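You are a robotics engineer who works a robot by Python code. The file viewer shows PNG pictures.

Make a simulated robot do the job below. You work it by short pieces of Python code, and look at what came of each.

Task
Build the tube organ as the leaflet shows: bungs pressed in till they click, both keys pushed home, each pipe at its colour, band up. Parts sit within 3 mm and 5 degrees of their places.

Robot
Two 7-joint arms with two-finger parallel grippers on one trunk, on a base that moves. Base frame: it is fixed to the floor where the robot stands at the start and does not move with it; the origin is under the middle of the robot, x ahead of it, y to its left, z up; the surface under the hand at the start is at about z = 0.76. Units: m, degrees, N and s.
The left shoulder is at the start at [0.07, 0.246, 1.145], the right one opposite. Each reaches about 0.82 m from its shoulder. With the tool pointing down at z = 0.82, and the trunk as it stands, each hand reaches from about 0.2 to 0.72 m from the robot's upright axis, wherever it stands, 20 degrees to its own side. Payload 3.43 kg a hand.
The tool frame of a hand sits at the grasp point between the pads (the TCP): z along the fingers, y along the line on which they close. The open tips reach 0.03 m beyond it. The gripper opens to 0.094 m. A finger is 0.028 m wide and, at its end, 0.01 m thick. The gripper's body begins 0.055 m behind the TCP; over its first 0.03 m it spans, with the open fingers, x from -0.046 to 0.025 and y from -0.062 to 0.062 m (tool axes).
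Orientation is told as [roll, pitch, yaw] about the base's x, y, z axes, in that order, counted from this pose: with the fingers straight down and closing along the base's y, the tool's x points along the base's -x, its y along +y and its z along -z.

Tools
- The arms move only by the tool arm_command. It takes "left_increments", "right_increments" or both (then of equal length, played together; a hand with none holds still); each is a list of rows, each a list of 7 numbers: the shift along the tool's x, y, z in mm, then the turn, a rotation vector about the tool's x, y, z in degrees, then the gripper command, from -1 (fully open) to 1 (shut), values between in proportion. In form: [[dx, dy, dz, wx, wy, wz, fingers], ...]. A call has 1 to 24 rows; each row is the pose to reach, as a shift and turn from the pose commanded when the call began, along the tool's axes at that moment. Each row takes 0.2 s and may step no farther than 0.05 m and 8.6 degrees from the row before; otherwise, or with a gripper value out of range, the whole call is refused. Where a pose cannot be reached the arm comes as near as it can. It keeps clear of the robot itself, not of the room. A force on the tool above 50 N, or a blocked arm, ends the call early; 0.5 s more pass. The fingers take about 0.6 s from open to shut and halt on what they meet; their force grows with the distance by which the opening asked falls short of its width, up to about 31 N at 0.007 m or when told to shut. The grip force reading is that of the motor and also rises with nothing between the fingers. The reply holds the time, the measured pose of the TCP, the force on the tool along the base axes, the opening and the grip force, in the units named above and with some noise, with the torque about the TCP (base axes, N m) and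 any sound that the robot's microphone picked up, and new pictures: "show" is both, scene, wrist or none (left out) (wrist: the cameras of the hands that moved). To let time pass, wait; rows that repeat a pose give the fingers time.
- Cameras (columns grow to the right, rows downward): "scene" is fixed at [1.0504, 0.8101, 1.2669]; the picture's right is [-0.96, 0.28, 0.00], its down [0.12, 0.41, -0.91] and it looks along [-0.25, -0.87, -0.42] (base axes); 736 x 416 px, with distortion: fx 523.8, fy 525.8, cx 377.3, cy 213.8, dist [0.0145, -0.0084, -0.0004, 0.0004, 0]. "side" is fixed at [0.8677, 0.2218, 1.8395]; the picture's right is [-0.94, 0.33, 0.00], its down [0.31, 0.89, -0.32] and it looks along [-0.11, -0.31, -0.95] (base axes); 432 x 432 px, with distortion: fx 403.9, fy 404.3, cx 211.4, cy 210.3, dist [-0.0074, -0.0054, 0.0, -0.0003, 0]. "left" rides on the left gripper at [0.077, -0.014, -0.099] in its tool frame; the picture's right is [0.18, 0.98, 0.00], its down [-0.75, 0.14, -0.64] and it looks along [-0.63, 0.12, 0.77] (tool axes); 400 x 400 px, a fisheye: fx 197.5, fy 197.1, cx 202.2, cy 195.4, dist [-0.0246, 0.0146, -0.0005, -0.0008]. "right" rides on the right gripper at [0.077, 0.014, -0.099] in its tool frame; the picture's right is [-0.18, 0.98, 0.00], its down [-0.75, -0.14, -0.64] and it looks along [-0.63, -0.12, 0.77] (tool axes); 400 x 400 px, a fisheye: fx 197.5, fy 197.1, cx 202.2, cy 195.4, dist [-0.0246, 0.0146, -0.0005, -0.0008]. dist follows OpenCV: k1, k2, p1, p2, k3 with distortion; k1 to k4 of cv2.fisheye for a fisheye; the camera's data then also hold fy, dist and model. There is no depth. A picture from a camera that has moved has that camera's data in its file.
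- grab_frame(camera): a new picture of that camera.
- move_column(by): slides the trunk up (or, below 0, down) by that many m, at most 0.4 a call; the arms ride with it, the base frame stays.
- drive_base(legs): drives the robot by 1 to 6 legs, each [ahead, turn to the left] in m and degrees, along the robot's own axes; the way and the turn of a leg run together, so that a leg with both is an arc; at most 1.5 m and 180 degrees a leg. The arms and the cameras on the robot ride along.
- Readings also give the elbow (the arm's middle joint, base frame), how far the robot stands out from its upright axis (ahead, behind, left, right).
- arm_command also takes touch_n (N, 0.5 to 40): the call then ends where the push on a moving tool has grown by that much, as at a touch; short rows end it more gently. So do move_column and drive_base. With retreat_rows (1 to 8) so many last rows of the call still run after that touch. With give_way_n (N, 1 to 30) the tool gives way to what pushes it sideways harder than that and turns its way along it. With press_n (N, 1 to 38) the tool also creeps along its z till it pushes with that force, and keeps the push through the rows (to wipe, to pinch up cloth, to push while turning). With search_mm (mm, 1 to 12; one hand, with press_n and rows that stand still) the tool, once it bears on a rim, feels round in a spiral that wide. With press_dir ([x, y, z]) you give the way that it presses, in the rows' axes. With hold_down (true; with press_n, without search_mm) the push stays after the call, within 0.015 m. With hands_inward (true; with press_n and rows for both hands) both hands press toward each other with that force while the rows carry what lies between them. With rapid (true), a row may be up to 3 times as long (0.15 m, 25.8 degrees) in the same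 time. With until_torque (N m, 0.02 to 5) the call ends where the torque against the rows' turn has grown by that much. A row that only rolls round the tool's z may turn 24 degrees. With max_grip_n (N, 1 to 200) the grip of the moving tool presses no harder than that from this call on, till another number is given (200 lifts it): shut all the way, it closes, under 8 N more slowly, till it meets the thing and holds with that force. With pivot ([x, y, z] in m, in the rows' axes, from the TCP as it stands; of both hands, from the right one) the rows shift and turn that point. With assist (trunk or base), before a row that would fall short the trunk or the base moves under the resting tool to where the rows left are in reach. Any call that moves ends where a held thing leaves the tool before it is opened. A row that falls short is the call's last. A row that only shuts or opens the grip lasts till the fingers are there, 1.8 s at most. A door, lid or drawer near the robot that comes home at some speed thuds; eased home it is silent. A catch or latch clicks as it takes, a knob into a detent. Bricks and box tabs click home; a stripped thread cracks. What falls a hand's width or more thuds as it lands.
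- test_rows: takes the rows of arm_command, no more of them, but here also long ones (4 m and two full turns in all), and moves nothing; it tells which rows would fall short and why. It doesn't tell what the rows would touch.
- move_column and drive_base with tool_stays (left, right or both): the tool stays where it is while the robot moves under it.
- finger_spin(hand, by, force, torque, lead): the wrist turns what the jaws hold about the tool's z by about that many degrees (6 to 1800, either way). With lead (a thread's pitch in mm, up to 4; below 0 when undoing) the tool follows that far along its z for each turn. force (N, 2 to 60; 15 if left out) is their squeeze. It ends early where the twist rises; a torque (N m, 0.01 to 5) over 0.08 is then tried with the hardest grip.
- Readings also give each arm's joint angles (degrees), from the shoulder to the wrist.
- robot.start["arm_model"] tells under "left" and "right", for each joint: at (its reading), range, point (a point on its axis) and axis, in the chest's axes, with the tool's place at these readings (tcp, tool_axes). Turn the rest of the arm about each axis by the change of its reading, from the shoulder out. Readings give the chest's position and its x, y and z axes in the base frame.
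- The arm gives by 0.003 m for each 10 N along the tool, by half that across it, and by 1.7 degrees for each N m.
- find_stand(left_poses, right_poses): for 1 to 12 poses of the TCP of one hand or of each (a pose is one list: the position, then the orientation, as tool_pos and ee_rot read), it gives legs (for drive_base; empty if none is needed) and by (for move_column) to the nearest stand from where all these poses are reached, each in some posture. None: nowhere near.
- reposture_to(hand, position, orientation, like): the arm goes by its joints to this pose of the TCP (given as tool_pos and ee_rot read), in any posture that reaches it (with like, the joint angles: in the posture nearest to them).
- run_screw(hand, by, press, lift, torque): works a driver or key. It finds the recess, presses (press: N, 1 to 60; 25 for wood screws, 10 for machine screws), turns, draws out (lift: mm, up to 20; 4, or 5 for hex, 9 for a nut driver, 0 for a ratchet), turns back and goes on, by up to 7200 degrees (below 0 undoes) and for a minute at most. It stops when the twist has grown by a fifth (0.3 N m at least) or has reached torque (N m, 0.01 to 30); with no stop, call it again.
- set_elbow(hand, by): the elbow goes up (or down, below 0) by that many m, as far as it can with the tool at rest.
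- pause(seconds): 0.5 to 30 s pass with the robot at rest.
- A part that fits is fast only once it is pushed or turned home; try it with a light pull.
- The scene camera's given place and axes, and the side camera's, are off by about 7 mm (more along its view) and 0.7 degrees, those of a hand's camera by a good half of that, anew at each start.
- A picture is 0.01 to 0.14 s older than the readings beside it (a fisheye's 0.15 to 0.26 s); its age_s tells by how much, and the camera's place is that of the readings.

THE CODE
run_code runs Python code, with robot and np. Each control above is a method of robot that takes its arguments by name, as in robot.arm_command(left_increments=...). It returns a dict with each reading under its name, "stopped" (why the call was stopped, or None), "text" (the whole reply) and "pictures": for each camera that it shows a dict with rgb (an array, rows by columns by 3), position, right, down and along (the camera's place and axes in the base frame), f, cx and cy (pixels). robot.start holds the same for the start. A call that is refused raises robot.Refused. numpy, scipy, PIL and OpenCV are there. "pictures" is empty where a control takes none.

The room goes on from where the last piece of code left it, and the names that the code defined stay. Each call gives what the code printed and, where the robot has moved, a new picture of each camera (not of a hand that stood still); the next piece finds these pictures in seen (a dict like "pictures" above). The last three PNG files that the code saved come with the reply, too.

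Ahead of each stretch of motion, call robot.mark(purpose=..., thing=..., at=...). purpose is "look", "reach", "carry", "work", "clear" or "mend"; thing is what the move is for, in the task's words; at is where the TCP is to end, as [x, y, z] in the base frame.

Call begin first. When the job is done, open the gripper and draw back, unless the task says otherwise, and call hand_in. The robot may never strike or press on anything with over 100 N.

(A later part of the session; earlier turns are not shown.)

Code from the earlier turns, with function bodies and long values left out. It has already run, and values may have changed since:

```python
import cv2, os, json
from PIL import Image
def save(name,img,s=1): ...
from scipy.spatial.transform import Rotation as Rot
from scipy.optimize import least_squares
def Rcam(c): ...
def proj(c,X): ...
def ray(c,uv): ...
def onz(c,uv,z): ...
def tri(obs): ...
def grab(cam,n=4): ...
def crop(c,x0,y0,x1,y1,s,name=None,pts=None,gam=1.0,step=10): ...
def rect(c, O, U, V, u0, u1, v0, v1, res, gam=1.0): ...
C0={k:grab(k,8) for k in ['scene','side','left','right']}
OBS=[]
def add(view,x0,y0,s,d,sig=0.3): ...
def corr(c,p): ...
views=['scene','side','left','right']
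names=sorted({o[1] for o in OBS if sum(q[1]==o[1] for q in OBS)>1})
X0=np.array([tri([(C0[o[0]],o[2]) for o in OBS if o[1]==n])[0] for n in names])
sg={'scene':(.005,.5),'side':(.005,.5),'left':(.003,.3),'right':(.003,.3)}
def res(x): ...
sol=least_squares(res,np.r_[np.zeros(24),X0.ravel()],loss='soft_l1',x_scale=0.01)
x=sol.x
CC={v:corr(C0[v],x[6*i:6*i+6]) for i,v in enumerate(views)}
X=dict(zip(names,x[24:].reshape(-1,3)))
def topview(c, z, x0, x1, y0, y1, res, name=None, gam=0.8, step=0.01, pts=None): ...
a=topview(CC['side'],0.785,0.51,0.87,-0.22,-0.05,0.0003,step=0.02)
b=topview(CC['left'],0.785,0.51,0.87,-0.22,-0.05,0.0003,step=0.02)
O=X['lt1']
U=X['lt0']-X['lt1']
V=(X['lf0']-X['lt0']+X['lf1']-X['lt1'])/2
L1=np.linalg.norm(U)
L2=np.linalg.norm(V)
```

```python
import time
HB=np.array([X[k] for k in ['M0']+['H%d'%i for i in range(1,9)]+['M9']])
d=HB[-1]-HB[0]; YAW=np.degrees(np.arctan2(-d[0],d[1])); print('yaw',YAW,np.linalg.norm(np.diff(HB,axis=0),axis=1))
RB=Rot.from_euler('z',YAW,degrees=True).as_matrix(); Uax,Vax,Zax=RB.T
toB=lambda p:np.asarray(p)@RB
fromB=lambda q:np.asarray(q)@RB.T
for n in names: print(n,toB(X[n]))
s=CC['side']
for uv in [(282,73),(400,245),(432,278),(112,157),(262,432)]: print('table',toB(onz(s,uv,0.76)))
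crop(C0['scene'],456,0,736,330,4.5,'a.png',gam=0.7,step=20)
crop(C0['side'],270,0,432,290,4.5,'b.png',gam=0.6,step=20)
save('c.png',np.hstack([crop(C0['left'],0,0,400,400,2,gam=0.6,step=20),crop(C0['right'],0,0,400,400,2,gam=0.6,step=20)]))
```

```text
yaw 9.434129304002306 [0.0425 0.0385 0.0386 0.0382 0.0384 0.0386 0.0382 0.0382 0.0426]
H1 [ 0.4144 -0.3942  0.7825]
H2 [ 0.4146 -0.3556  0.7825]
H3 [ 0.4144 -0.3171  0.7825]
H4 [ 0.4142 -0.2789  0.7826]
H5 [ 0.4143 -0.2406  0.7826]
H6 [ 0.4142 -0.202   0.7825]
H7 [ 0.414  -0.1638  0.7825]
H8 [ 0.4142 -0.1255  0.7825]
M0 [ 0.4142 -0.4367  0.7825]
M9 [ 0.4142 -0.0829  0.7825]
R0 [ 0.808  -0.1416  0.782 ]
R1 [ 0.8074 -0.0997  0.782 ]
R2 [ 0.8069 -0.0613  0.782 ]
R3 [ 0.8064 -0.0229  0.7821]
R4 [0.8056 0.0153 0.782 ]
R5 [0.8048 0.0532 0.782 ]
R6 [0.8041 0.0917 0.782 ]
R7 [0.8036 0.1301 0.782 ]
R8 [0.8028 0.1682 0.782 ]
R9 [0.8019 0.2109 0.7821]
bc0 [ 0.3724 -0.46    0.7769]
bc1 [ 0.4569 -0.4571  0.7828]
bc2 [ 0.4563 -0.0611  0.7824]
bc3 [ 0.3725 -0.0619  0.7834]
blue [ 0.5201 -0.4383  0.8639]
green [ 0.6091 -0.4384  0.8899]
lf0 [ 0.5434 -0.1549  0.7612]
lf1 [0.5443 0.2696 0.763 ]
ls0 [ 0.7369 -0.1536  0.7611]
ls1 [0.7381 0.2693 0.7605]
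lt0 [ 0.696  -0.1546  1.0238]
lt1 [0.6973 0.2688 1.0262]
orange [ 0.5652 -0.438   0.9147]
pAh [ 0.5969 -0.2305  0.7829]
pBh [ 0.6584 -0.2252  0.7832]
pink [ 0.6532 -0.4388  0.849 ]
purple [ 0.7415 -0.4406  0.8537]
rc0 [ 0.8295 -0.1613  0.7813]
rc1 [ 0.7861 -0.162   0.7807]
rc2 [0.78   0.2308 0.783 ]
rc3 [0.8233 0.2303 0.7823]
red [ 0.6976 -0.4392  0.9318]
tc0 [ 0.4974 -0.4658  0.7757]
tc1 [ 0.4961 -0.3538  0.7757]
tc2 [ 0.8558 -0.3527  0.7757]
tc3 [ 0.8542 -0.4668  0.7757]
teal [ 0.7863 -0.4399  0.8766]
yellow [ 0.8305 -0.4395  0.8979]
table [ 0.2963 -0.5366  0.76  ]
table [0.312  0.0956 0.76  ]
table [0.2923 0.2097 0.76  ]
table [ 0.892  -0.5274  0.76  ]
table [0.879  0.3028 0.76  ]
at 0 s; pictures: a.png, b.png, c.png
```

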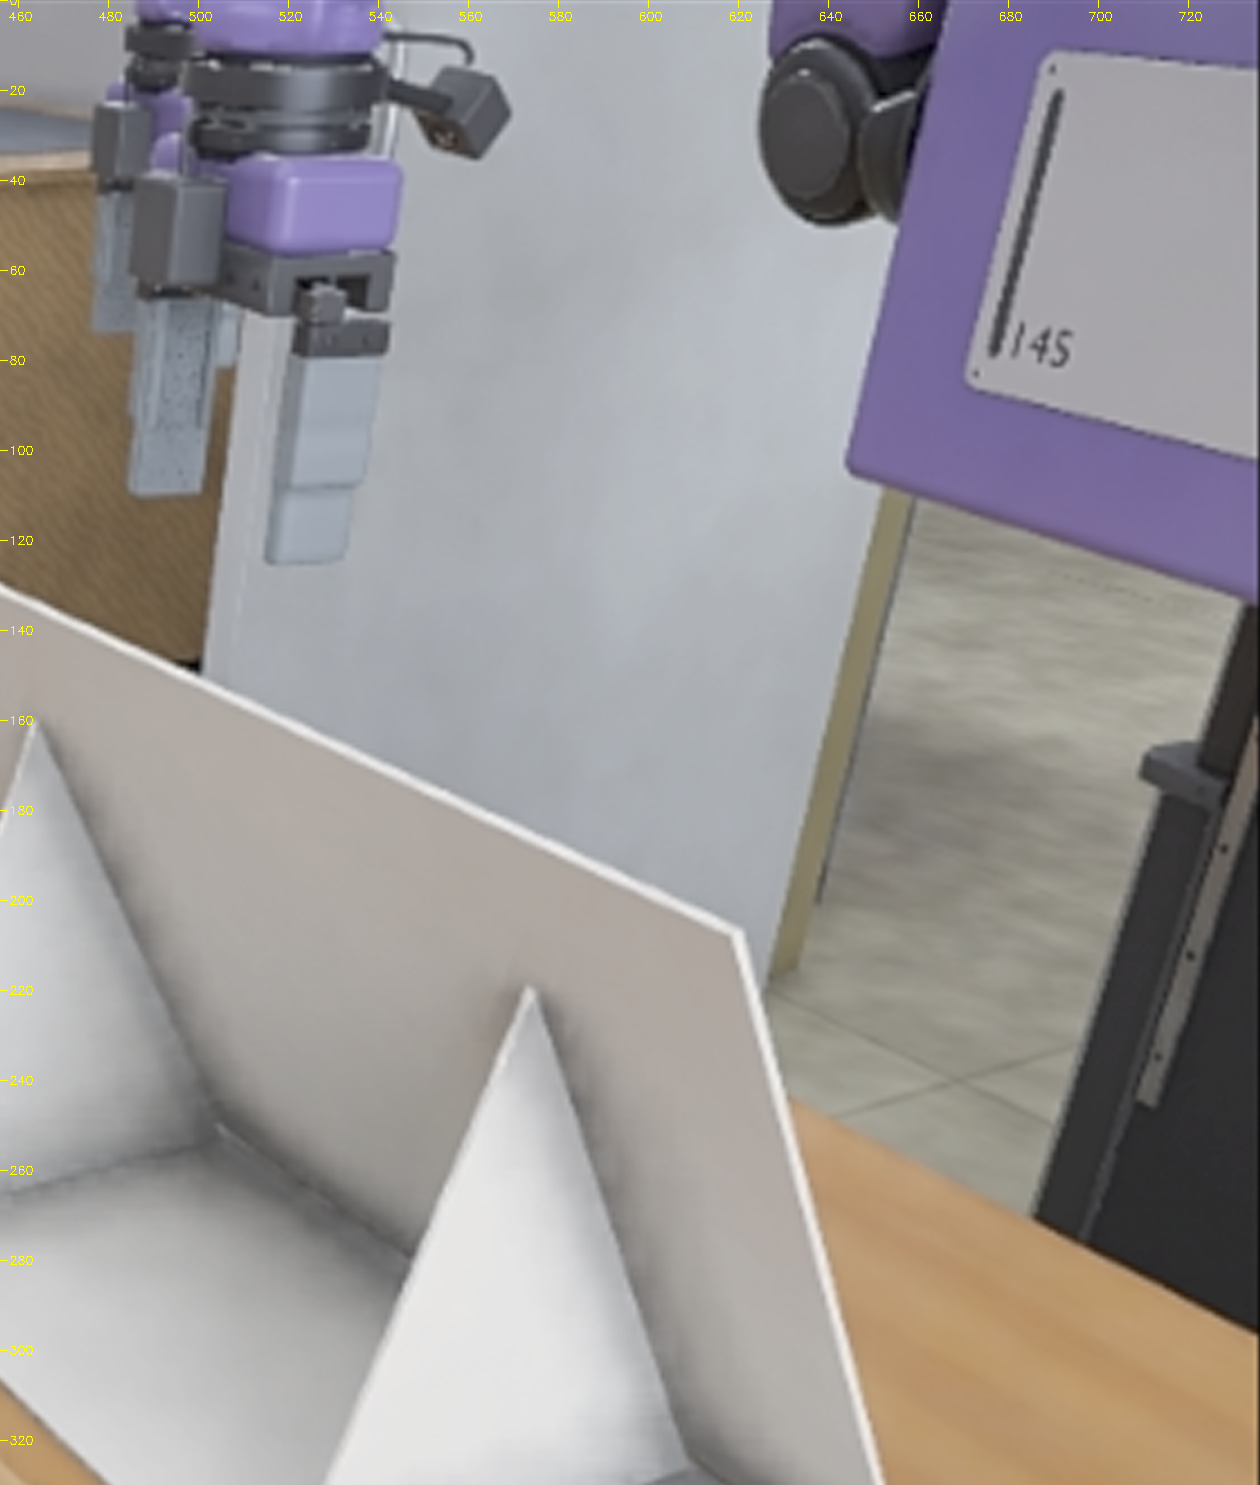

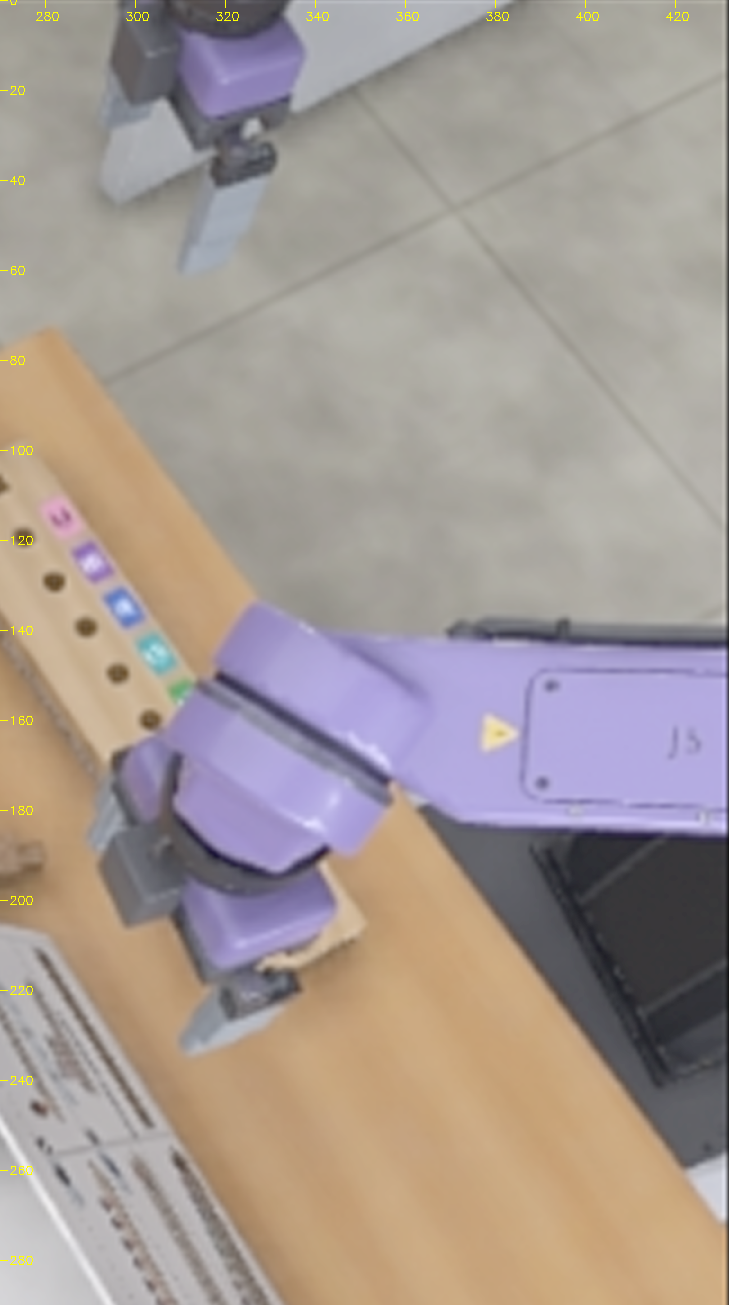

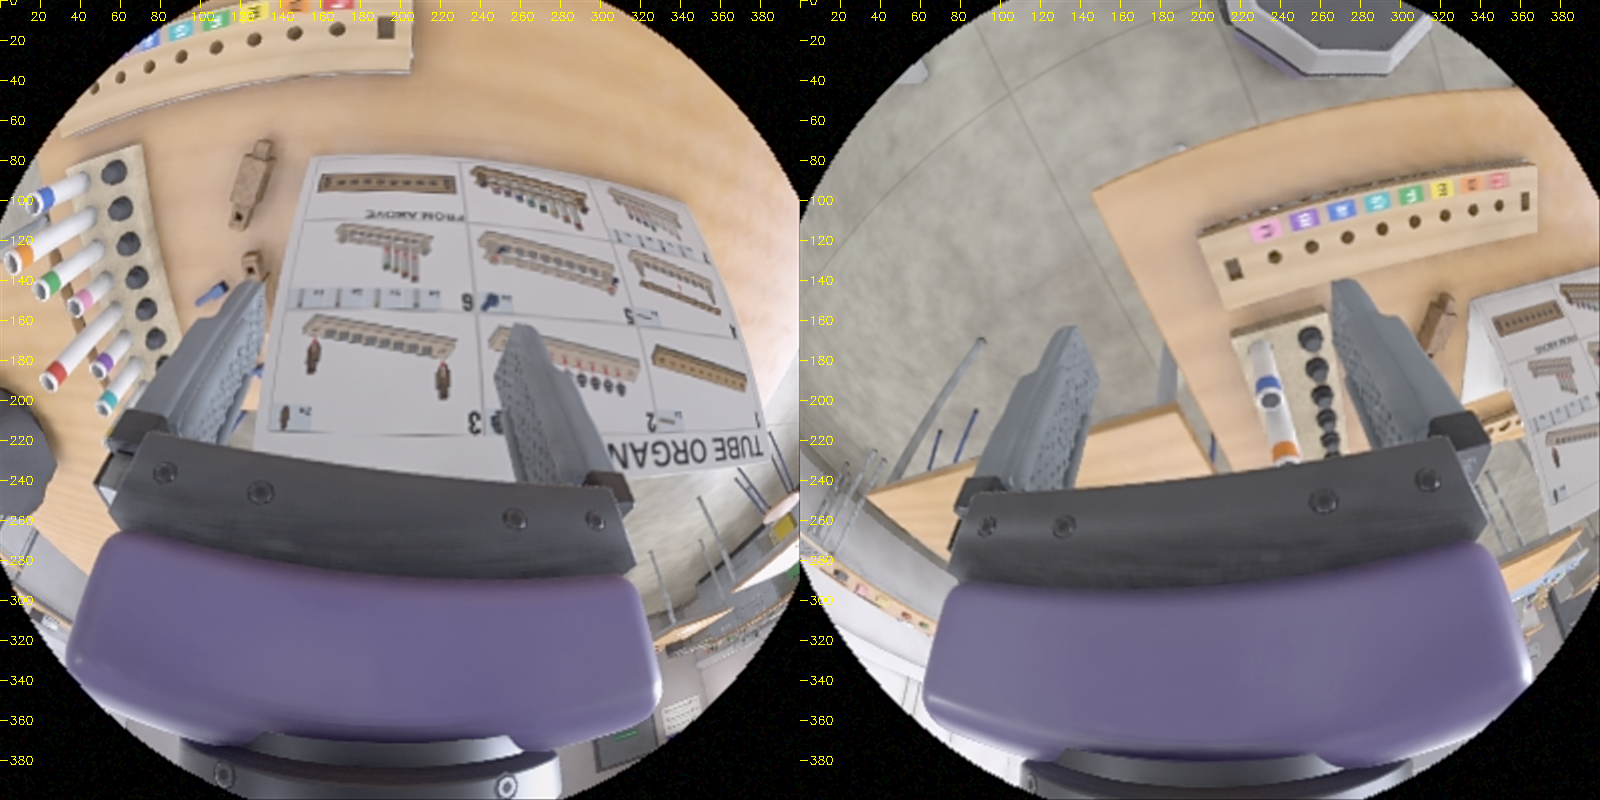

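```python
R0=np.diag([-1.,1,-1])
def Rtool(rpy): return Rot.from_euler('xyz',rpy,degrees=True).as_matrix()@R0
def rpy_of(R): return Rot.from_matrix(R@R0.T).as_euler('xyz',degrees=True)
def pose(r,h): return np.array(r[h+'_tool_pos'],float),Rtool(r[h+'_ee_rot'])
S=robot.start
def boxedges(lo,hi):
    c=np.array([[x,y,z] for x in (lo[0],hi[0]) for y in (lo[1],hi[1]) for z in (lo[2],hi[2])])
    return [(c[i],c[j]) for i in range(8) for j in range(i) if bin(i^j).count('1')==1]
def drawseg(o,c,segs,x0,y0,s,col=(0,255,0),n=8):
    for a,b in segs:
        p=(proj(c,np.linspace(a,b,n))-[x0,y0])*s
        cv2.polylines(o,[np.round(p*16).astype(np.int32)],False,col,1,cv2.LINE_AA,4)
def gboxes(op,h):
    w=op/2; cy=0.014 if h=='right' else -0.014
    return [((-.014,w,.01),(.014,w+.007,.03)),((-.014,-w-.007,.01),(.014,-w,.03)),
            ((-.014,w,-.043),(.014,w+.014,.01)),((-.014,-w-.014,-.043),(.014,-w,.01)),
            ((-.016,w,-.056),(.016,w+.016,-.043)),((-.016,-w-.016,-.056),(.016,-w,-.043)),
            ((-.018,-.055,-.078),(.018,.055,-.058)),((-.023,-.05,-.112),(.023,.05,-.078)),
            ((-.046,-.015,-.10),(-.02,.015,-.055)),((.065,cy-.016,-.127),(.102,cy+.016,-.09))]
ims=[]
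for cam,h,(x0,y0,x1,y1,s) in [('scene','left',(470,0,590,135,7)),('side','left',(275,125,385,245,7))]:
    o=crop(CC[cam],x0,y0,x1,y1,s,gam=0.7); p,R=pose(S,h)
    for lo,hi in gboxes(0.094,h): drawseg(o,CC[cam],[(p+R@a,p+R@b) for a,b in boxedges(lo,hi)],x0,y0,s)
    ims.append(o)
save('a.png',ims[0]);save('b.png',ims[1])
c=CC['scene']
for uv in [(644,103),(666,0),(736,135),(686,270),(724,165),(710,168),(640,30)]:
    v=ray(c,uv)[0]; print(uv,[np.round(c['position']+v*(x-c['position'][0])/v[0],3).tolist() for x in (0.12,0.08,0.04,0.0,-0.05,-0.1)])
for uv in [(365,178),(422,258),(388,188),(418,241)]:
    print(uv,[onz(CC['side'],uv,z).round(3).tolist() for z in (0.2,0.3,0.4,0.5)])
for uv in [(252,37),(295,36),(216,20),(316,12)]:
    print(uv,[onz(CC['right'],uv,z).round(3).tolist() for z in (0.1,0.2,0.3)])
```

```text
(644, 103) [[0.12, -0.173, 0.983], [0.08, -0.215, 0.971], [0.04, -0.258, 0.959], [0.0, -0.3, 0.947], [-0.05, -0.353, 0.932], [-0.1, -0.405, 0.917]]
(666, 0) [[0.12, -0.178, 1.202], [0.08, -0.221, 1.199], [0.04, -0.263, 1.196], [0.0, -0.306, 1.194], [-0.05, -0.359, 1.19], [-0.1, -0.412, 1.187]]
(736, 135) [[0.12, 0.07, 0.978], [0.08, 0.039, 0.966], [0.04, 0.007, 0.954], [0.0, -0.025, 0.941], [-0.05, -0.065, 0.926], [-0.1, -0.104, 0.911]]
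(686, 270) [[0.12, 0.053, 0.67], [0.08, 0.02, 0.644], [0.04, -0.012, 0.619], [0.0, -0.045, 0.593], [-0.05, -0.085, 0.562], [-0.1, -0.126, 0.53]]
(724, 165) [[0.12, 0.065, 0.916], [0.08, 0.033, 0.901], [0.04, 0.001, 0.886], [0.0, -0.031, 0.871], [-0.05, -0.071, 0.853], [-0.1, -0.111, 0.834]]
(710, 168) [[0.12, 0.038, 0.9], [0.08, 0.004, 0.884], [0.04, -0.029, 0.869], [0.0, -0.062, 0.853], [-0.05, -0.103, 0.834], [-0.1, -0.145, 0.814]]
(640, 30) [[0.12, -0.235, 1.135], [0.08, -0.279, 1.13], [0.04, -0.324, 1.125], [0.0, -0.369, 1.119], [-0.05, -0.425, 1.112], [-0.1, -0.481, 1.105]]
(365, 178) [[-0.007, -0.217, 0.2], [0.047, -0.19, 0.3], [0.101, -0.163, 0.4], [0.154, -0.136, 0.5]]
(422, 258) [[-0.069, 0.185, 0.2], [-0.011, 0.187, 0.3], [0.046, 0.189, 0.4], [0.103, 0.192, 0.5]]
(388, 188) [[-0.081, -0.14, 0.2], [-0.022, -0.118, 0.3], [0.036, -0.096, 0.4], [0.094, -0.074, 0.5]]
(418, 241) [[-0.088, 0.115, 0.2], [-0.03, 0.122, 0.3], [0.029, 0.128, 0.4], [0.087, 0.135, 0.5]]
(252, 37) [[0.241, -0.098, 0.1], [0.249, -0.123, 0.2], [0.258, -0.149, 0.3]]
(295, 36) [[0.234, 0.138, 0.1], [0.243, 0.09, 0.2], [0.252, 0.042, 0.3]]
(216, 20) [[0.131, -0.258, 0.1], [0.149, -0.268, 0.2], [0.168, -0.278, 0.3]]
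(316, 12) [[0.076, 0.288, 0.1], [0.1, 0.226, 0.2], [0.124, 0.164, 0.3]]
at 0 s; pictures: a.png, b.png
```

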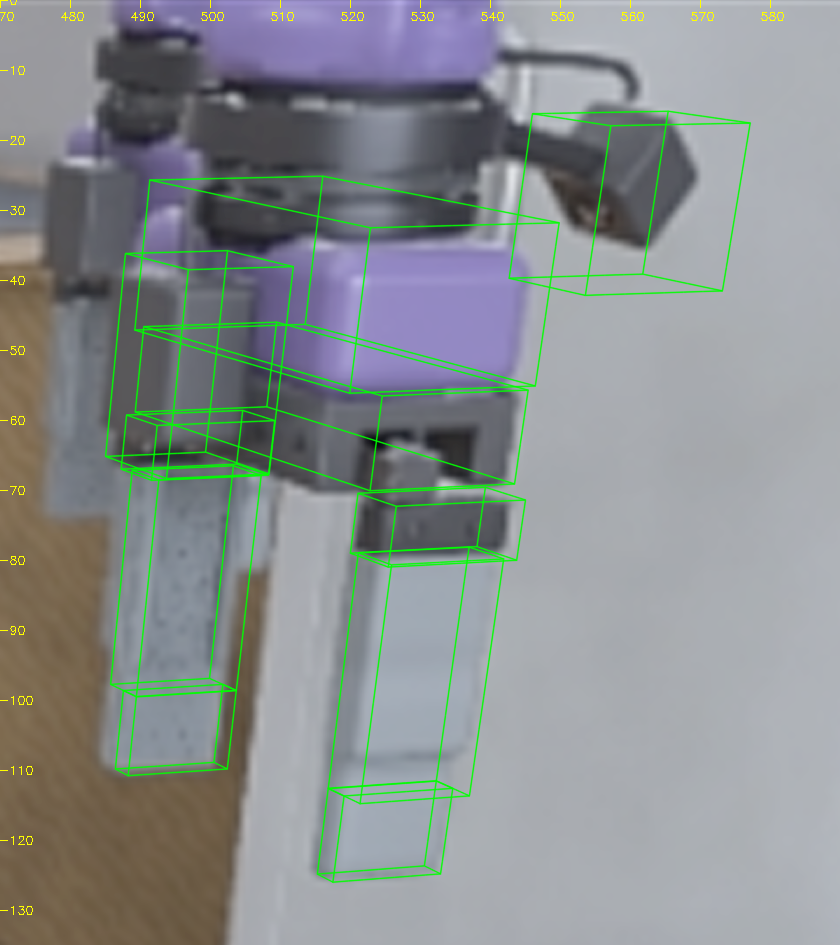

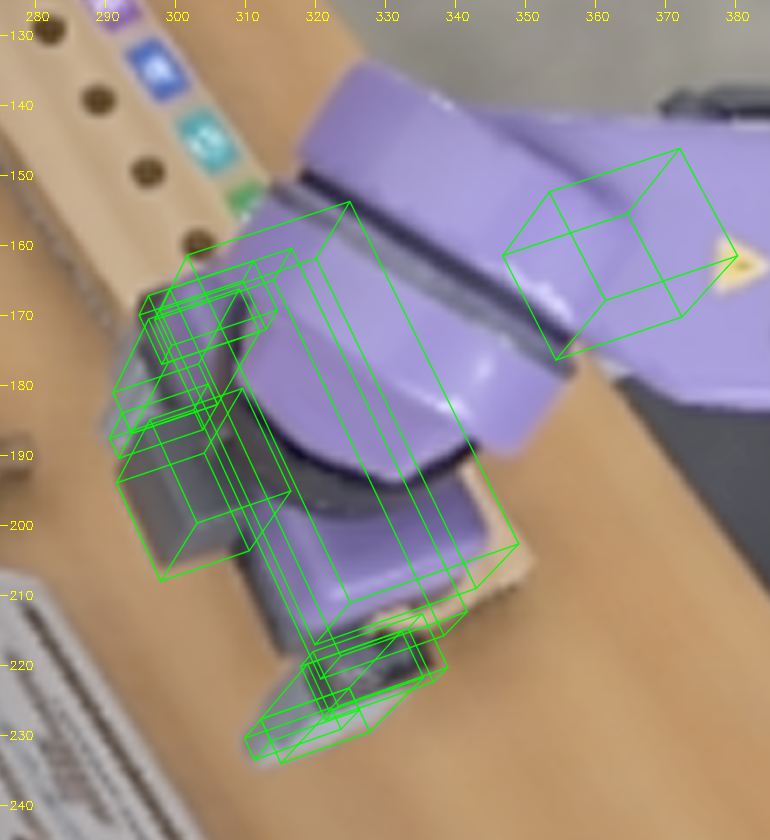

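```python
AM=S['arm_model']
def fk(h,q,full=False):
    m=AM[h]; R=np.eye(3); t=np.zeros(3); pts=[];axs=[]
    for i in range(7):
        a=np.array(m['axis'][i]);a=a/np.linalg.norm(a); p=np.array(m['point'][i])
        pts.append(R@p+t); axs.append(R@a)
        th=np.radians(q[i]-m['at'][i]); K=np.array([[0,-a[2],a[1]],[a[2],0,-a[0]],[-a[1],a[0],0]])
        Ri=np.eye(3)+np.sin(th)*K+(1-np.cos(th))*K@K
        t=t+R@(p-Ri@p); R=R@Ri
    p=R@np.array(m['tcp'])+t; Rt=R@np.array(m['tool_axes']).T
    return (p,Rt,np.array(pts),np.array(axs)) if full else (p,Rt)
for h in ('left','right'):
    p,R,pts,axs=fk(h,[0,0,0,0,0,0,0],True); print(h,p,'\n',R,'\n',pts,'\n',axs)
o=[]
for cam,(x0,y0,x1,y1,s) in [('scene',(300,180,380,225,16)),]:
    crop(CC[cam],x0,y0,x1,y1,s,'a.png',gam=0.55,step=5)
crop(CC['scene'],325,208,450,250,11,'b.png',gam=0.7,step=5)
a=topview(CC['side'],0.783,0.53,0.92,-0.33,-0.19,0.0003,step=0.02,gam=0.5)
b=topview(CC['left'],0.783,0.53,0.92,-0.33,-0.19,0.0003,step=0.02,gam=0.5)
c=topview(CC['right'],0.783,0.53,0.92,-0.33,-0.19,0.0003,step=0.02,gam=0.5)
save('c.png',np.hstack([a,b,c]))
```

```text
left [ 0.0698  0.2464 -0.8139] 
 [[-1.     -0.0002  0.0001]
 [-0.0002  1.     -0.0002]
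 [-0.0001 -0.0002 -1.    ]] 
 [[ 0.0698  0.1772  0.0001]
 [ 0.0698  0.2464  0.0001]
 [ 0.0698  0.2464 -0.0867]
 [ 0.0401  0.2464 -0.2895]
 [ 0.0698  0.2464 -0.3965]
 [ 0.0697  0.2464 -0.6239]
 [ 0.0697  0.2464 -0.6789]] 
 [[ 0.     -1.      0.0001]
 [ 1.      0.      0.0001]
 [-0.0001  0.      1.    ]
 [ 0.      1.     -0.    ]
 [-0.0001  0.      1.    ]
 [-0.0001 -0.8659  0.5002]
 [-0.0001  0.0002  1.    ]]
right [ 0.0698 -0.2463 -0.8139] 
 [[-1.      0.0001  0.0001]
 [ 0.0001  1.     -0.0002]
 [-0.0001 -0.0002 -1.    ]] 
 [[ 0.0698 -0.1769  0.0001]
 [ 0.0698 -0.2462  0.0001]
 [ 0.0698 -0.2462 -0.0868]
 [ 0.0401 -0.2462 -0.2894]
 [ 0.0698 -0.2462 -0.3964]
 [ 0.0698 -0.2463 -0.6239]
 [ 0.0697 -0.2463 -0.6789]] 
 [[ 0.     -1.      0.0001]
 [-1.      0.     -0.0002]
 [ 0.0001 -0.0001 -1.    ]
 [ 0.0001  1.     -0.0002]
 [-0.     -0.0002 -1.    ]
 [ 0.     -0.866  -0.5   ]
 [ 0.0001 -0.0002 -1.    ]]
at 0 s; pictures: a.png, b.png, c.png
```

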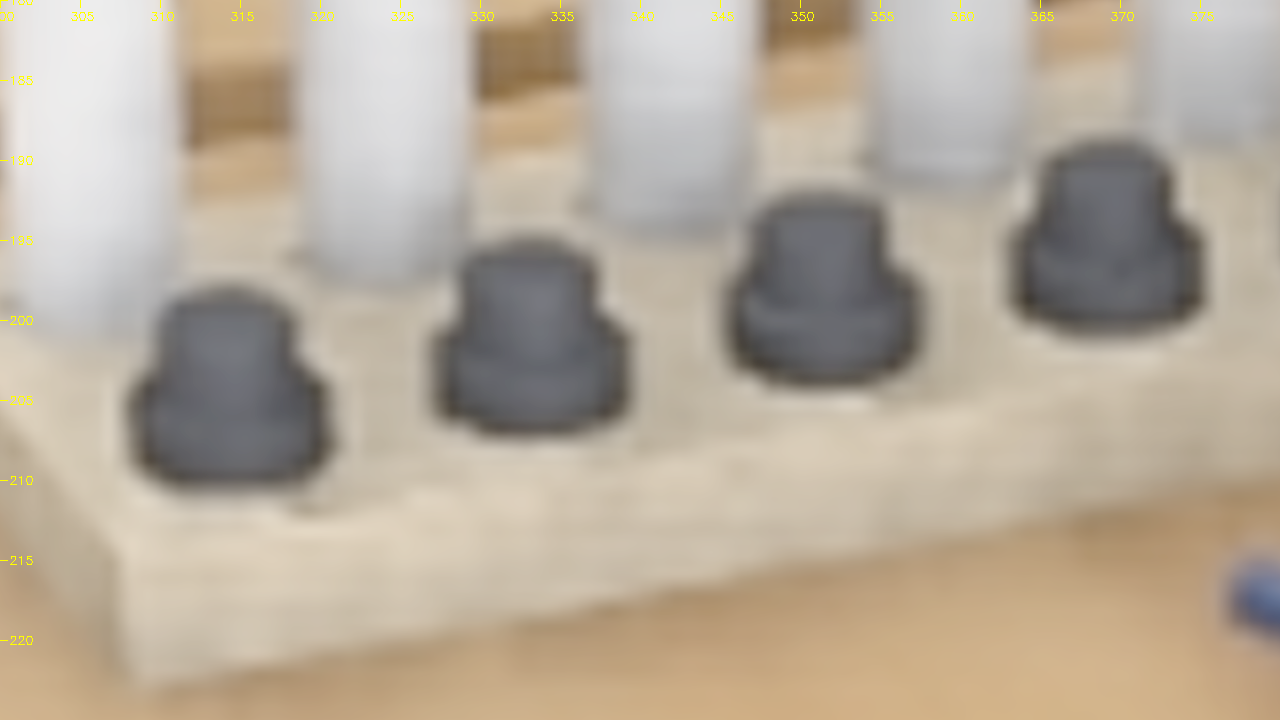

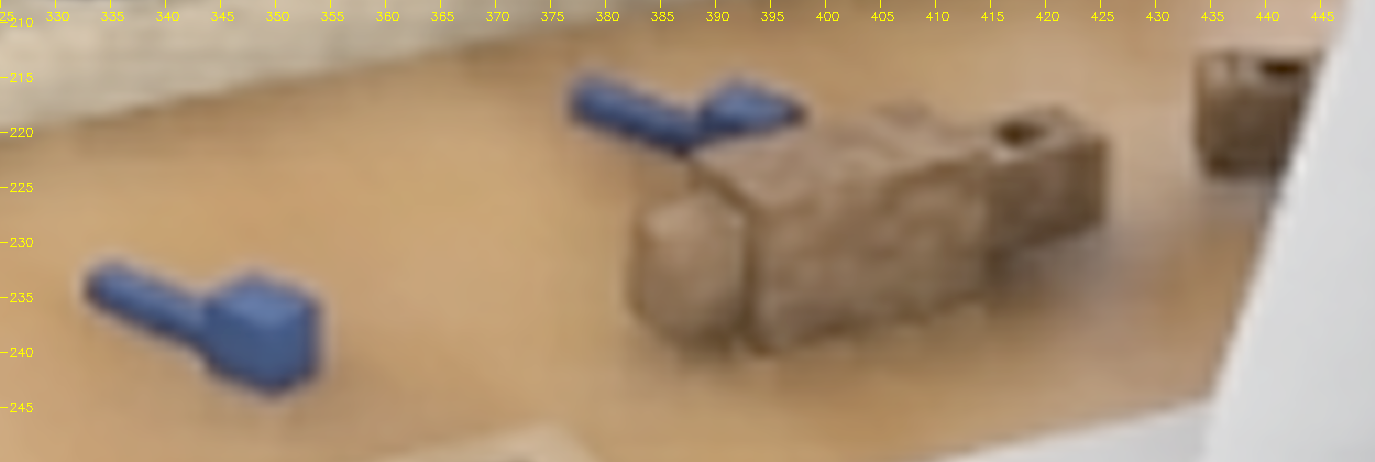

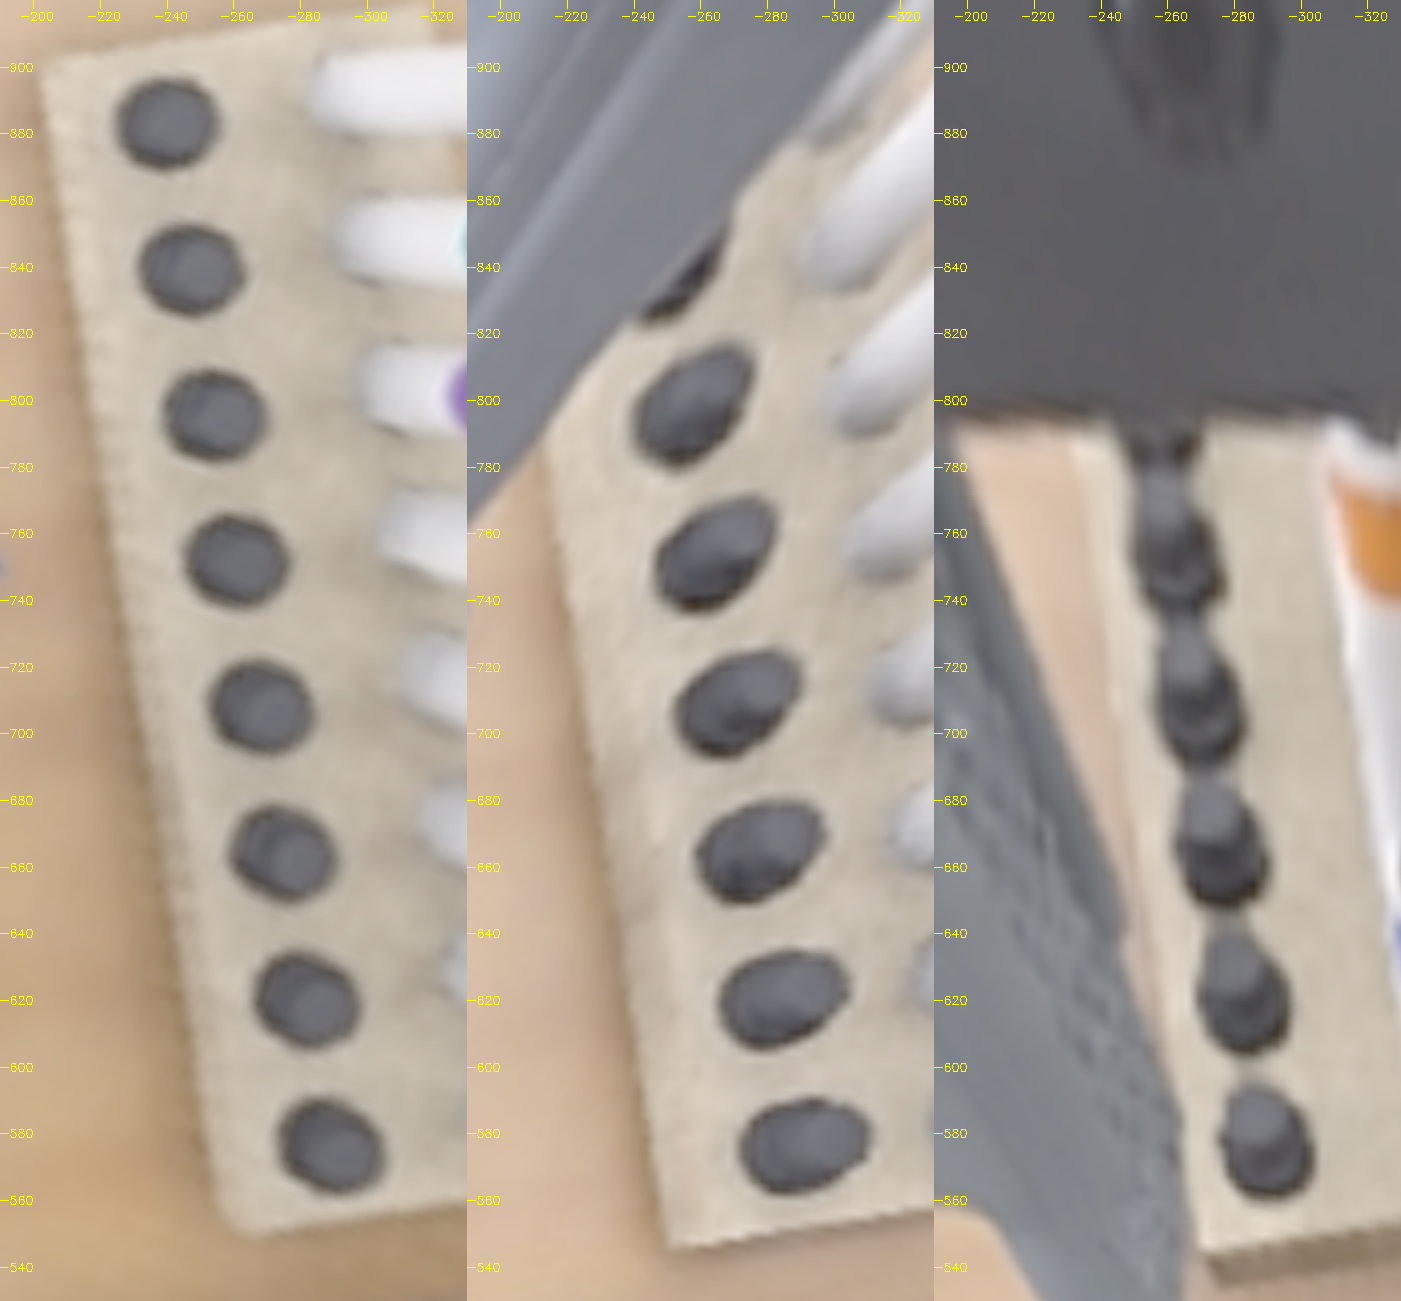

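```python
def rv(ax,th): return Rot.from_rotvec(np.outer(np.atleast_1d(th),ax)).as_matrix()
SH={'left':np.array([.0698,.2464,0]),'right':np.array([.0698,-.2462,0])}
LIM=np.array(AM['left']['range'])
E0=np.array([-.0297,0,-.2895]);W0=np.array([0,0,-.6239])
Q4=np.radians(np.linspace(2,144,569)); WQ=E0+rv([0,1,0],Q4)@(W0-E0); DQ=np.linalg.norm(WQ,axis=1)
print(DQ[[0,20,40,44,60,100,200,400,-1]])
def wrap(a): return (a+180)%360-180
def ikall(h,p,R,n=72):
    # p,R in chest axes; gives rows q(7), elbow(3), wrist(3), swivel
    sg=1 if h=='left' else -1
    W=p-0.19*R[:,2]; D=W-SH[h]; d=np.linalg.norm(D)
    i0=np.argmax(DQ)
    if d>DQ[i0] or d<DQ[-1]: return np.zeros((0,14))
    q4=np.interp(-d,-DQ[i0:],Q4[i0:]); R4=rv([0,1,0],q4)[0]; w=E0+R4@(W0-E0)
    a=w/np.linalg.norm(w); e=E0-a*(E0@a); e/=np.linalg.norm(e); F=np.stack([a,e,np.cross(a,e)],1)
    A=D/d; up=np.array([0,0,1.])-A*A[2]; up/=np.linalg.norm(up); sd=np.cross(A,up)*(-sg)
    ph=np.linspace(-np.pi,np.pi,n,endpoint=False)
    Ee=np.cos(ph)[:,None]*up+np.sin(ph)[:,None]*sd
    G=np.stack([np.tile(A,(n,1)),Ee,np.cross(A,Ee)],2); Rs=G@F.T
    eu=Rot.from_matrix(Rs).as_euler('YXZ',degrees=True)
    Rw=np.transpose(Rs@R4,(0,2,1))@R@R0.T
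    out=[]
    zz=np.array([0,0,sg*1.]); a6=np.array([0,-.866,.5*sg]); a6/=np.linalg.norm(a6)
    cb=np.clip(Rw[:,2,2],-1,1); c6=(cb-.25)/.75; ok=c6>=-1
    for s6 in (1,-1):
        q6=s6*np.arccos(np.clip(c6,-1,1)); R6=rv(a6,q6); z6=R6[:,:,2]
        t5=np.arctan2(Rw[:,1,2],Rw[:,0,2])-np.arctan2(z6[:,1],z6[:,0])
        M=np.transpose(rv([0,0,1.],t5)@R6,(0,2,1))@Rw; t7=np.arctan2(M[:,1,0],M[:,0,0])
        for e1 in (eu,np.stack([eu[:,0]+180,180-eu[:,1],eu[:,2]+180],1)):
            q=wrap(np.stack([-e1[:,0],sg*e1[:,1],sg*e1[:,2],np.full(n,np.degrees(q4)),sg*np.degrees(t5),np.degrees(q6),sg*np.degrees(t7)],1))
            good=ok&np.all((q>=LIM[:,0])&(q<=LIM[:,1]),1)
            out.append(np.c_[q,SH[h]+Rs@E0,np.tile(W,(n,1)),np.degrees(ph)][good])
    return np.vstack(out)
for h in ('left','right'):
    p,R=fk(h,AM[h]['at']); s=ikall(h,p,R,360); i=np.argmin(np.abs(s[:,:7]-AM[h]['at']).sum(1)); print(h,s[i],AM[h]['at'])
    print(fk(h,s[len(s)//3,:7])[0],p)
```

```text
[0.6248 0.6264 0.6267 0.6266 0.6259 0.6206 0.5871 0.4402 0.2529]
left [132.4159  -9.0881  28.1304  59.9286  10.5392 -88.2138  55.9308   0.2969   0.1868   0.172    0.586    0.0285   0.1082  15.    ] [132.5, -9.22, 27.91, 59.97, 10.8, -88.16, 55.79]
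[ 0.5861  0.0284 -0.0816] [ 0.586   0.0285 -0.0818]
right [167.8981  -4.2328 -24.0606 119.458   27.3483 -60.3436 -13.6568   0.157   -0.2369   0.2775   0.403   -0.3715   0.0928  -9.    ] [167.88, -4.25, -24.08, 119.46, 27.39, -60.35, -13.69]
[ 0.4031 -0.3715 -0.0972] [ 0.4031 -0.3715 -0.0972]
at 0 s; pictures: none, as the robot has not moved
```

```python
def unit(v): v=np.asarray(v,float); return v/np.linalg.norm(v)
def Rxz(x,z):
    z=unit(z); x=unit(np.asarray(x,float)-z*(np.asarray(x,float)@z)); return np.stack([x,np.cross(z,x),z],1)
def dirv(a): return np.array([np.cos(np.radians(a)),np.sin(np.radians(a)),0])
DOWN=np.array([0,0,-1.])
def Rdown(a): return Rxz(dirv(a),DOWN)   # a: heading of the tool's x (camera side), table axes
def dbox(Pn,lo,hi): return np.linalg.norm(np.maximum(np.maximum(np.array(lo)-Pn,Pn-np.array(hi)),0),axis=-1)
Lo=np.array([.5435,-.155,.761]);Lv=np.array([0,1.,0]);Lw=np.array([.153,0,.264]);Ll=np.linalg.norm(Lw);Lw=Lw/Ll;Ln=np.cross(Lv,Lw)
def dleaf(Pn):
    q=(Pn-Lo)@np.stack([Lv,Lw,Ln],1)
    d=dbox(q,(0,0,-.002),(.425,Ll,.002))
    return d
PIPES={k:toB(X[k]) for k in ['red','orange','yellow','green','teal','blue','purple','pink']}
def dpipes(Pn):
    return np.min([dbox(Pn,(p[0],p[1],.76),(p[0],p[1],p[2]-.012))-.013 for p in PIPES.values()],0)
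def gpts(op,h,skipf=False):
    L=[]
    for lo,hi in gboxes(op,h)[(2 if skipf else 0):]:
        for a,b in boxedges(lo,hi): L.append(np.linspace(a,b,5))
    return np.unique(np.vstack(L).round(5),axis=0)
def stand(u0,v0,hd,zc): return np.array([u0,v0,zc]),Rot.from_euler('z',hd,degrees=True).as_matrix()
def armclear(h,s,st,p,R):
    # s rows of ikall; clearances (self, room)
    c,Rc=st; E=s[:,7:10];W=s[:,10:13]
    t=np.linspace(0,1,9)[None,:,None]
    fore=E[:,None]*(1-t)+W[:,None]*t; rf=np.array([.052,.045,.04,.04,.036,.036,.036,.04,.048])
    pc=(p-c)@Rc; zc=R[:,2]@Rc
    hand=np.array([pc-zc*k for k in (.15,.11,.07,.02)]+[pc+(R@np.array([.085,0,-.108]))@Rc]); rh=np.array([.04,.05,.05,.03,.025])
    A=np.concatenate([fore,np.tile(hand,(len(s),1,1))],1); r=np.r_[rf,rh]
    ds=np.minimum(dbox(A,(-.15,-.173,-.165),(.12,.173,.15)),dbox(A,(-.15,-.1,-1),(-.02,.1,0)))-r
    Aw=A[:,:11]@Rc.T+c; r=r[:11]
    dr=np.minimum(np.minimum(dleaf(Aw),dpipes(Aw)),dbox(Aw,(.295,-.535,.7),(.89,1,.76)))-r
    return ds.min(1),dr.min(1)
def evalpose(h,st,p,R,n=72,best=True):
    c,Rc=st; s=ikall(h,(p-c)@Rc,Rc.T@R,n)
    if len(s)==0: return None
    ds,dr=armclear(h,s,st,p,R)
    jm=np.minimum(s[:,:7]-LIM[:,0],LIM[:,1]-s[:,:7]).min(1)
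    sc=np.minimum(np.minimum(ds,dr)*1000,jm*2)
    T=np.c_[s,ds*1000,dr*1000,jm,sc]
    return T[np.argmax(sc)] if best else T
TP={}
TP['bung1']=(np.array([.521,-.377,.815]),Rdown(90))
TP['bung8']=(np.array([.831,-.377,.815]),Rdown(90))
TP['h1']=(np.array([.414,-.39,.822]),Rdown(90))
TP['h4']=(np.array([.414,-.275,.822]),Rdown(90))
TP['h8']=(np.array([.414,-.12,.822]),Rdown(90))
TP['rail']=(np.array([.805,.035,.797]),Rdown(90))
TP['railup']=(np.array([.805,.035,1.10]),Rdown(90))
TP['railput']=(np.array([.414,-.26,.87]),Rdown(90))
TP['key2']=(np.array([.812,-.24,.792]),Rdown(110))
TP['keyM0']=(np.array([.38,-.437,.872]),Rdown(180))
TP['keyM9']=(np.array([.38,-.083,.872]),Rdown(180))
TP['yel']=(np.array([.831,-.44,.91]),Rdown(90))
TP['redup']=(np.array([.414,-.125,1.03]),Rdown(90))
def table(h,st,names=None):
    out={}
    for k in (names or TP):
        e=evalpose(h,st,*TP[k]); out[k]=-99 if e is None else round(e[-1])
    return out
for zc in (1.145,1.24):
  for hd in (-9.4,0,15,30):
    for u0 in (.12,.16,.20,.24):
        print(zc,hd,u0,list(table('right',stand(u0,0.0,hd,zc)).values()),'L',table('left',stand(u0,0.0,hd,zc),['rail','railput']).values())
print(list(TP))
```

```text
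1.145 -9.4 0.12 [16, -99, 31, 18, 30, -99, -99, 11, -99, 22, 19, -99, 21] L dict_values([-99, 9])
1.145 -9.4 0.16 [16, -99, 17, 4, 17, -99, -99, -99, -99, 10, 2, -99, 7] L dict_values([-4, 6])
1.145 -9.4 0.2 [16, -99, 5, -99, 5, -99, -99, -99, 69, -99, -99, -99, -99] L dict_values([15, 2])
1.145 -9.4 0.24 [16, 11, -99, -99, -99, -99, -99, -99, 91, -99, -99, 71, -99] L dict_values([30, -99])
1.145 0 0.12 [16, -99, 18, 4, 15, -99, -99, -99, -99, 12, 5, -99, 5] L dict_values([-99, -99])
1.145 0 0.16 [16, -99, 7, -99, 3, -99, -99, -99, 78, 2, -99, -99, -99] L dict_values([-99, -99])
1.145 0 0.2 [16, 11, -99, -99, -99, -30, 20, -99, 92, -99, -99, 71, -99] L dict_values([-6, -99])
1.145 0 0.24 [13, 11, -99, -99, -99, 1, 44, -99, 92, -99, -99, 71, -99] L dict_values([14, -99])
1.145 15 0.12 [16, 11, 7, -99, -99, -99, 22, -99, 82, 5, -99, 46, -99] L dict_values([-99, -99])
1.145 15 0.16 [16, 11, -99, -99, -99, -3, 77, -99, 92, -99, -99, 71, -99] L dict_values([-99, -99])
1.145 15 0.2 [13, 11, -99, -99, -99, 16, 90, -99, 92, -99, -99, 71, -99] L dict_values([-99, -99])
1.145 15 0.24 [2, 11, -99, -99, -99, 32, 97, -99, 92, -99, -99, 71, -99] L dict_values([-99, -99])
1.145 30 0.12 [16, 11, 8, -99, -99, 11, 98, -99, 88, 12, -99, 71, -99] L dict_values([-99, -99])
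1.145 30 0.16 [16, 11, 3, -99, -99, 27, 96, -99, 92, 9, -99, 71, -99] L dict_values([-99, -99])
1.145 30 0.2 [11, 11, -99, -99, -99, 38, 91, -99, 92, 8, -99, 71, -99] L dict_values([-99, -99])
1.145 30 0.24 [4, 11, -99, -99, -99, 48, 90, -99, 77, 9, -99, 71, -99] L dict_values([-99, -99])
1.24 -9.4 0.12 [16, -99, 52, 41, 52, -99, -99, 28, -99, 39, 36, -99, 18] L dict_values([-99, 7])
1.24 -9.4 0.16 [16, -99, 40, 28, 40, -99, -99, 15, -99, 27, 25, -99, 3] L dict_values([-14, 6])
1.24 -9.4 0.2 [16, -99, 30, 17, 29, -99, -99, 2, -99, 18, 15, -99, -99] L dict_values([19, 4])
1.24 -9.4 0.24 [16, 11, 21, 7, 20, -99, 10, -99, 73, 10, -14, 71, -99] L dict_values([33, 0])
1.24 0 0.12 [16, -99, 41, 28, 38, -99, -99, 14, -99, 29, 23, -99, 1] L dict_values([-99, -99])
1.24 0 0.16 [16, -99, 31, 17, 28, -99, -99, 2, -99, 20, 13, -99, -99] L dict_values([-99, -99])
1.24 0 0.2 [16, 11, 22, 8, 19, -99, 34, -99, 80, 12, 5, 71, -99] L dict_values([-99, -99])
1.24 0 0.24 [16, 11, 15, -99, 11, -8, 51, -99, 92, 7, -99, 71, -99] L dict_values([16, -99])
1.24 15 0.12 [16, -99, 31, 13, 18, -99, 65, -99, 57, 23, 2, -99, -99] L dict_values([-99, -99])
1.24 15 0.16 [16, 11, 24, 5, 10, -99, 85, -99, 84, 17, -99, 71, -99] L dict_values([-99, -99])
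1.24 15 0.2 [16, 11, 18, -99, 4, 19, 97, -99, 92, 13, -99, 71, -99] L dict_values([-99, -99])
1.24 15 0.24 [16, 11, 14, -99, -99, 36, 105, -99, 92, 12, -99, 71, -99] L dict_values([-99, -99])
1.24 30 0.12 [16, 11, 32, 7, 3, 12, 119, -99, 80, 29, -99, 71, -99] L dict_values([-99, -99])
1.24 30 0.16 [16, 11, 28, 2, -99, 31, 117, -99, 90, 26, -99, 71, -99] L dict_values([-99, -99])
1.24 30 0.2 [16, 11, 25, -99, -99, 42, 103, -99, 92, 25, -99, 71, -99] L dict_values([-99, -99])
1.24 30 0.24 [16, 11, 24, -99, -99, 53, 84, -99, 92, 27, -99, 71, -99] L dict_values([-99, -99])
['bung1', 'bung8', 'h1', 'h4', 'h8', 'rail', 'railup', 'railput', 'key2', 'keyM0', 'keyM9', 'yel', 'redup']
at 0 s; pictures: none, as the robot has not moved
```

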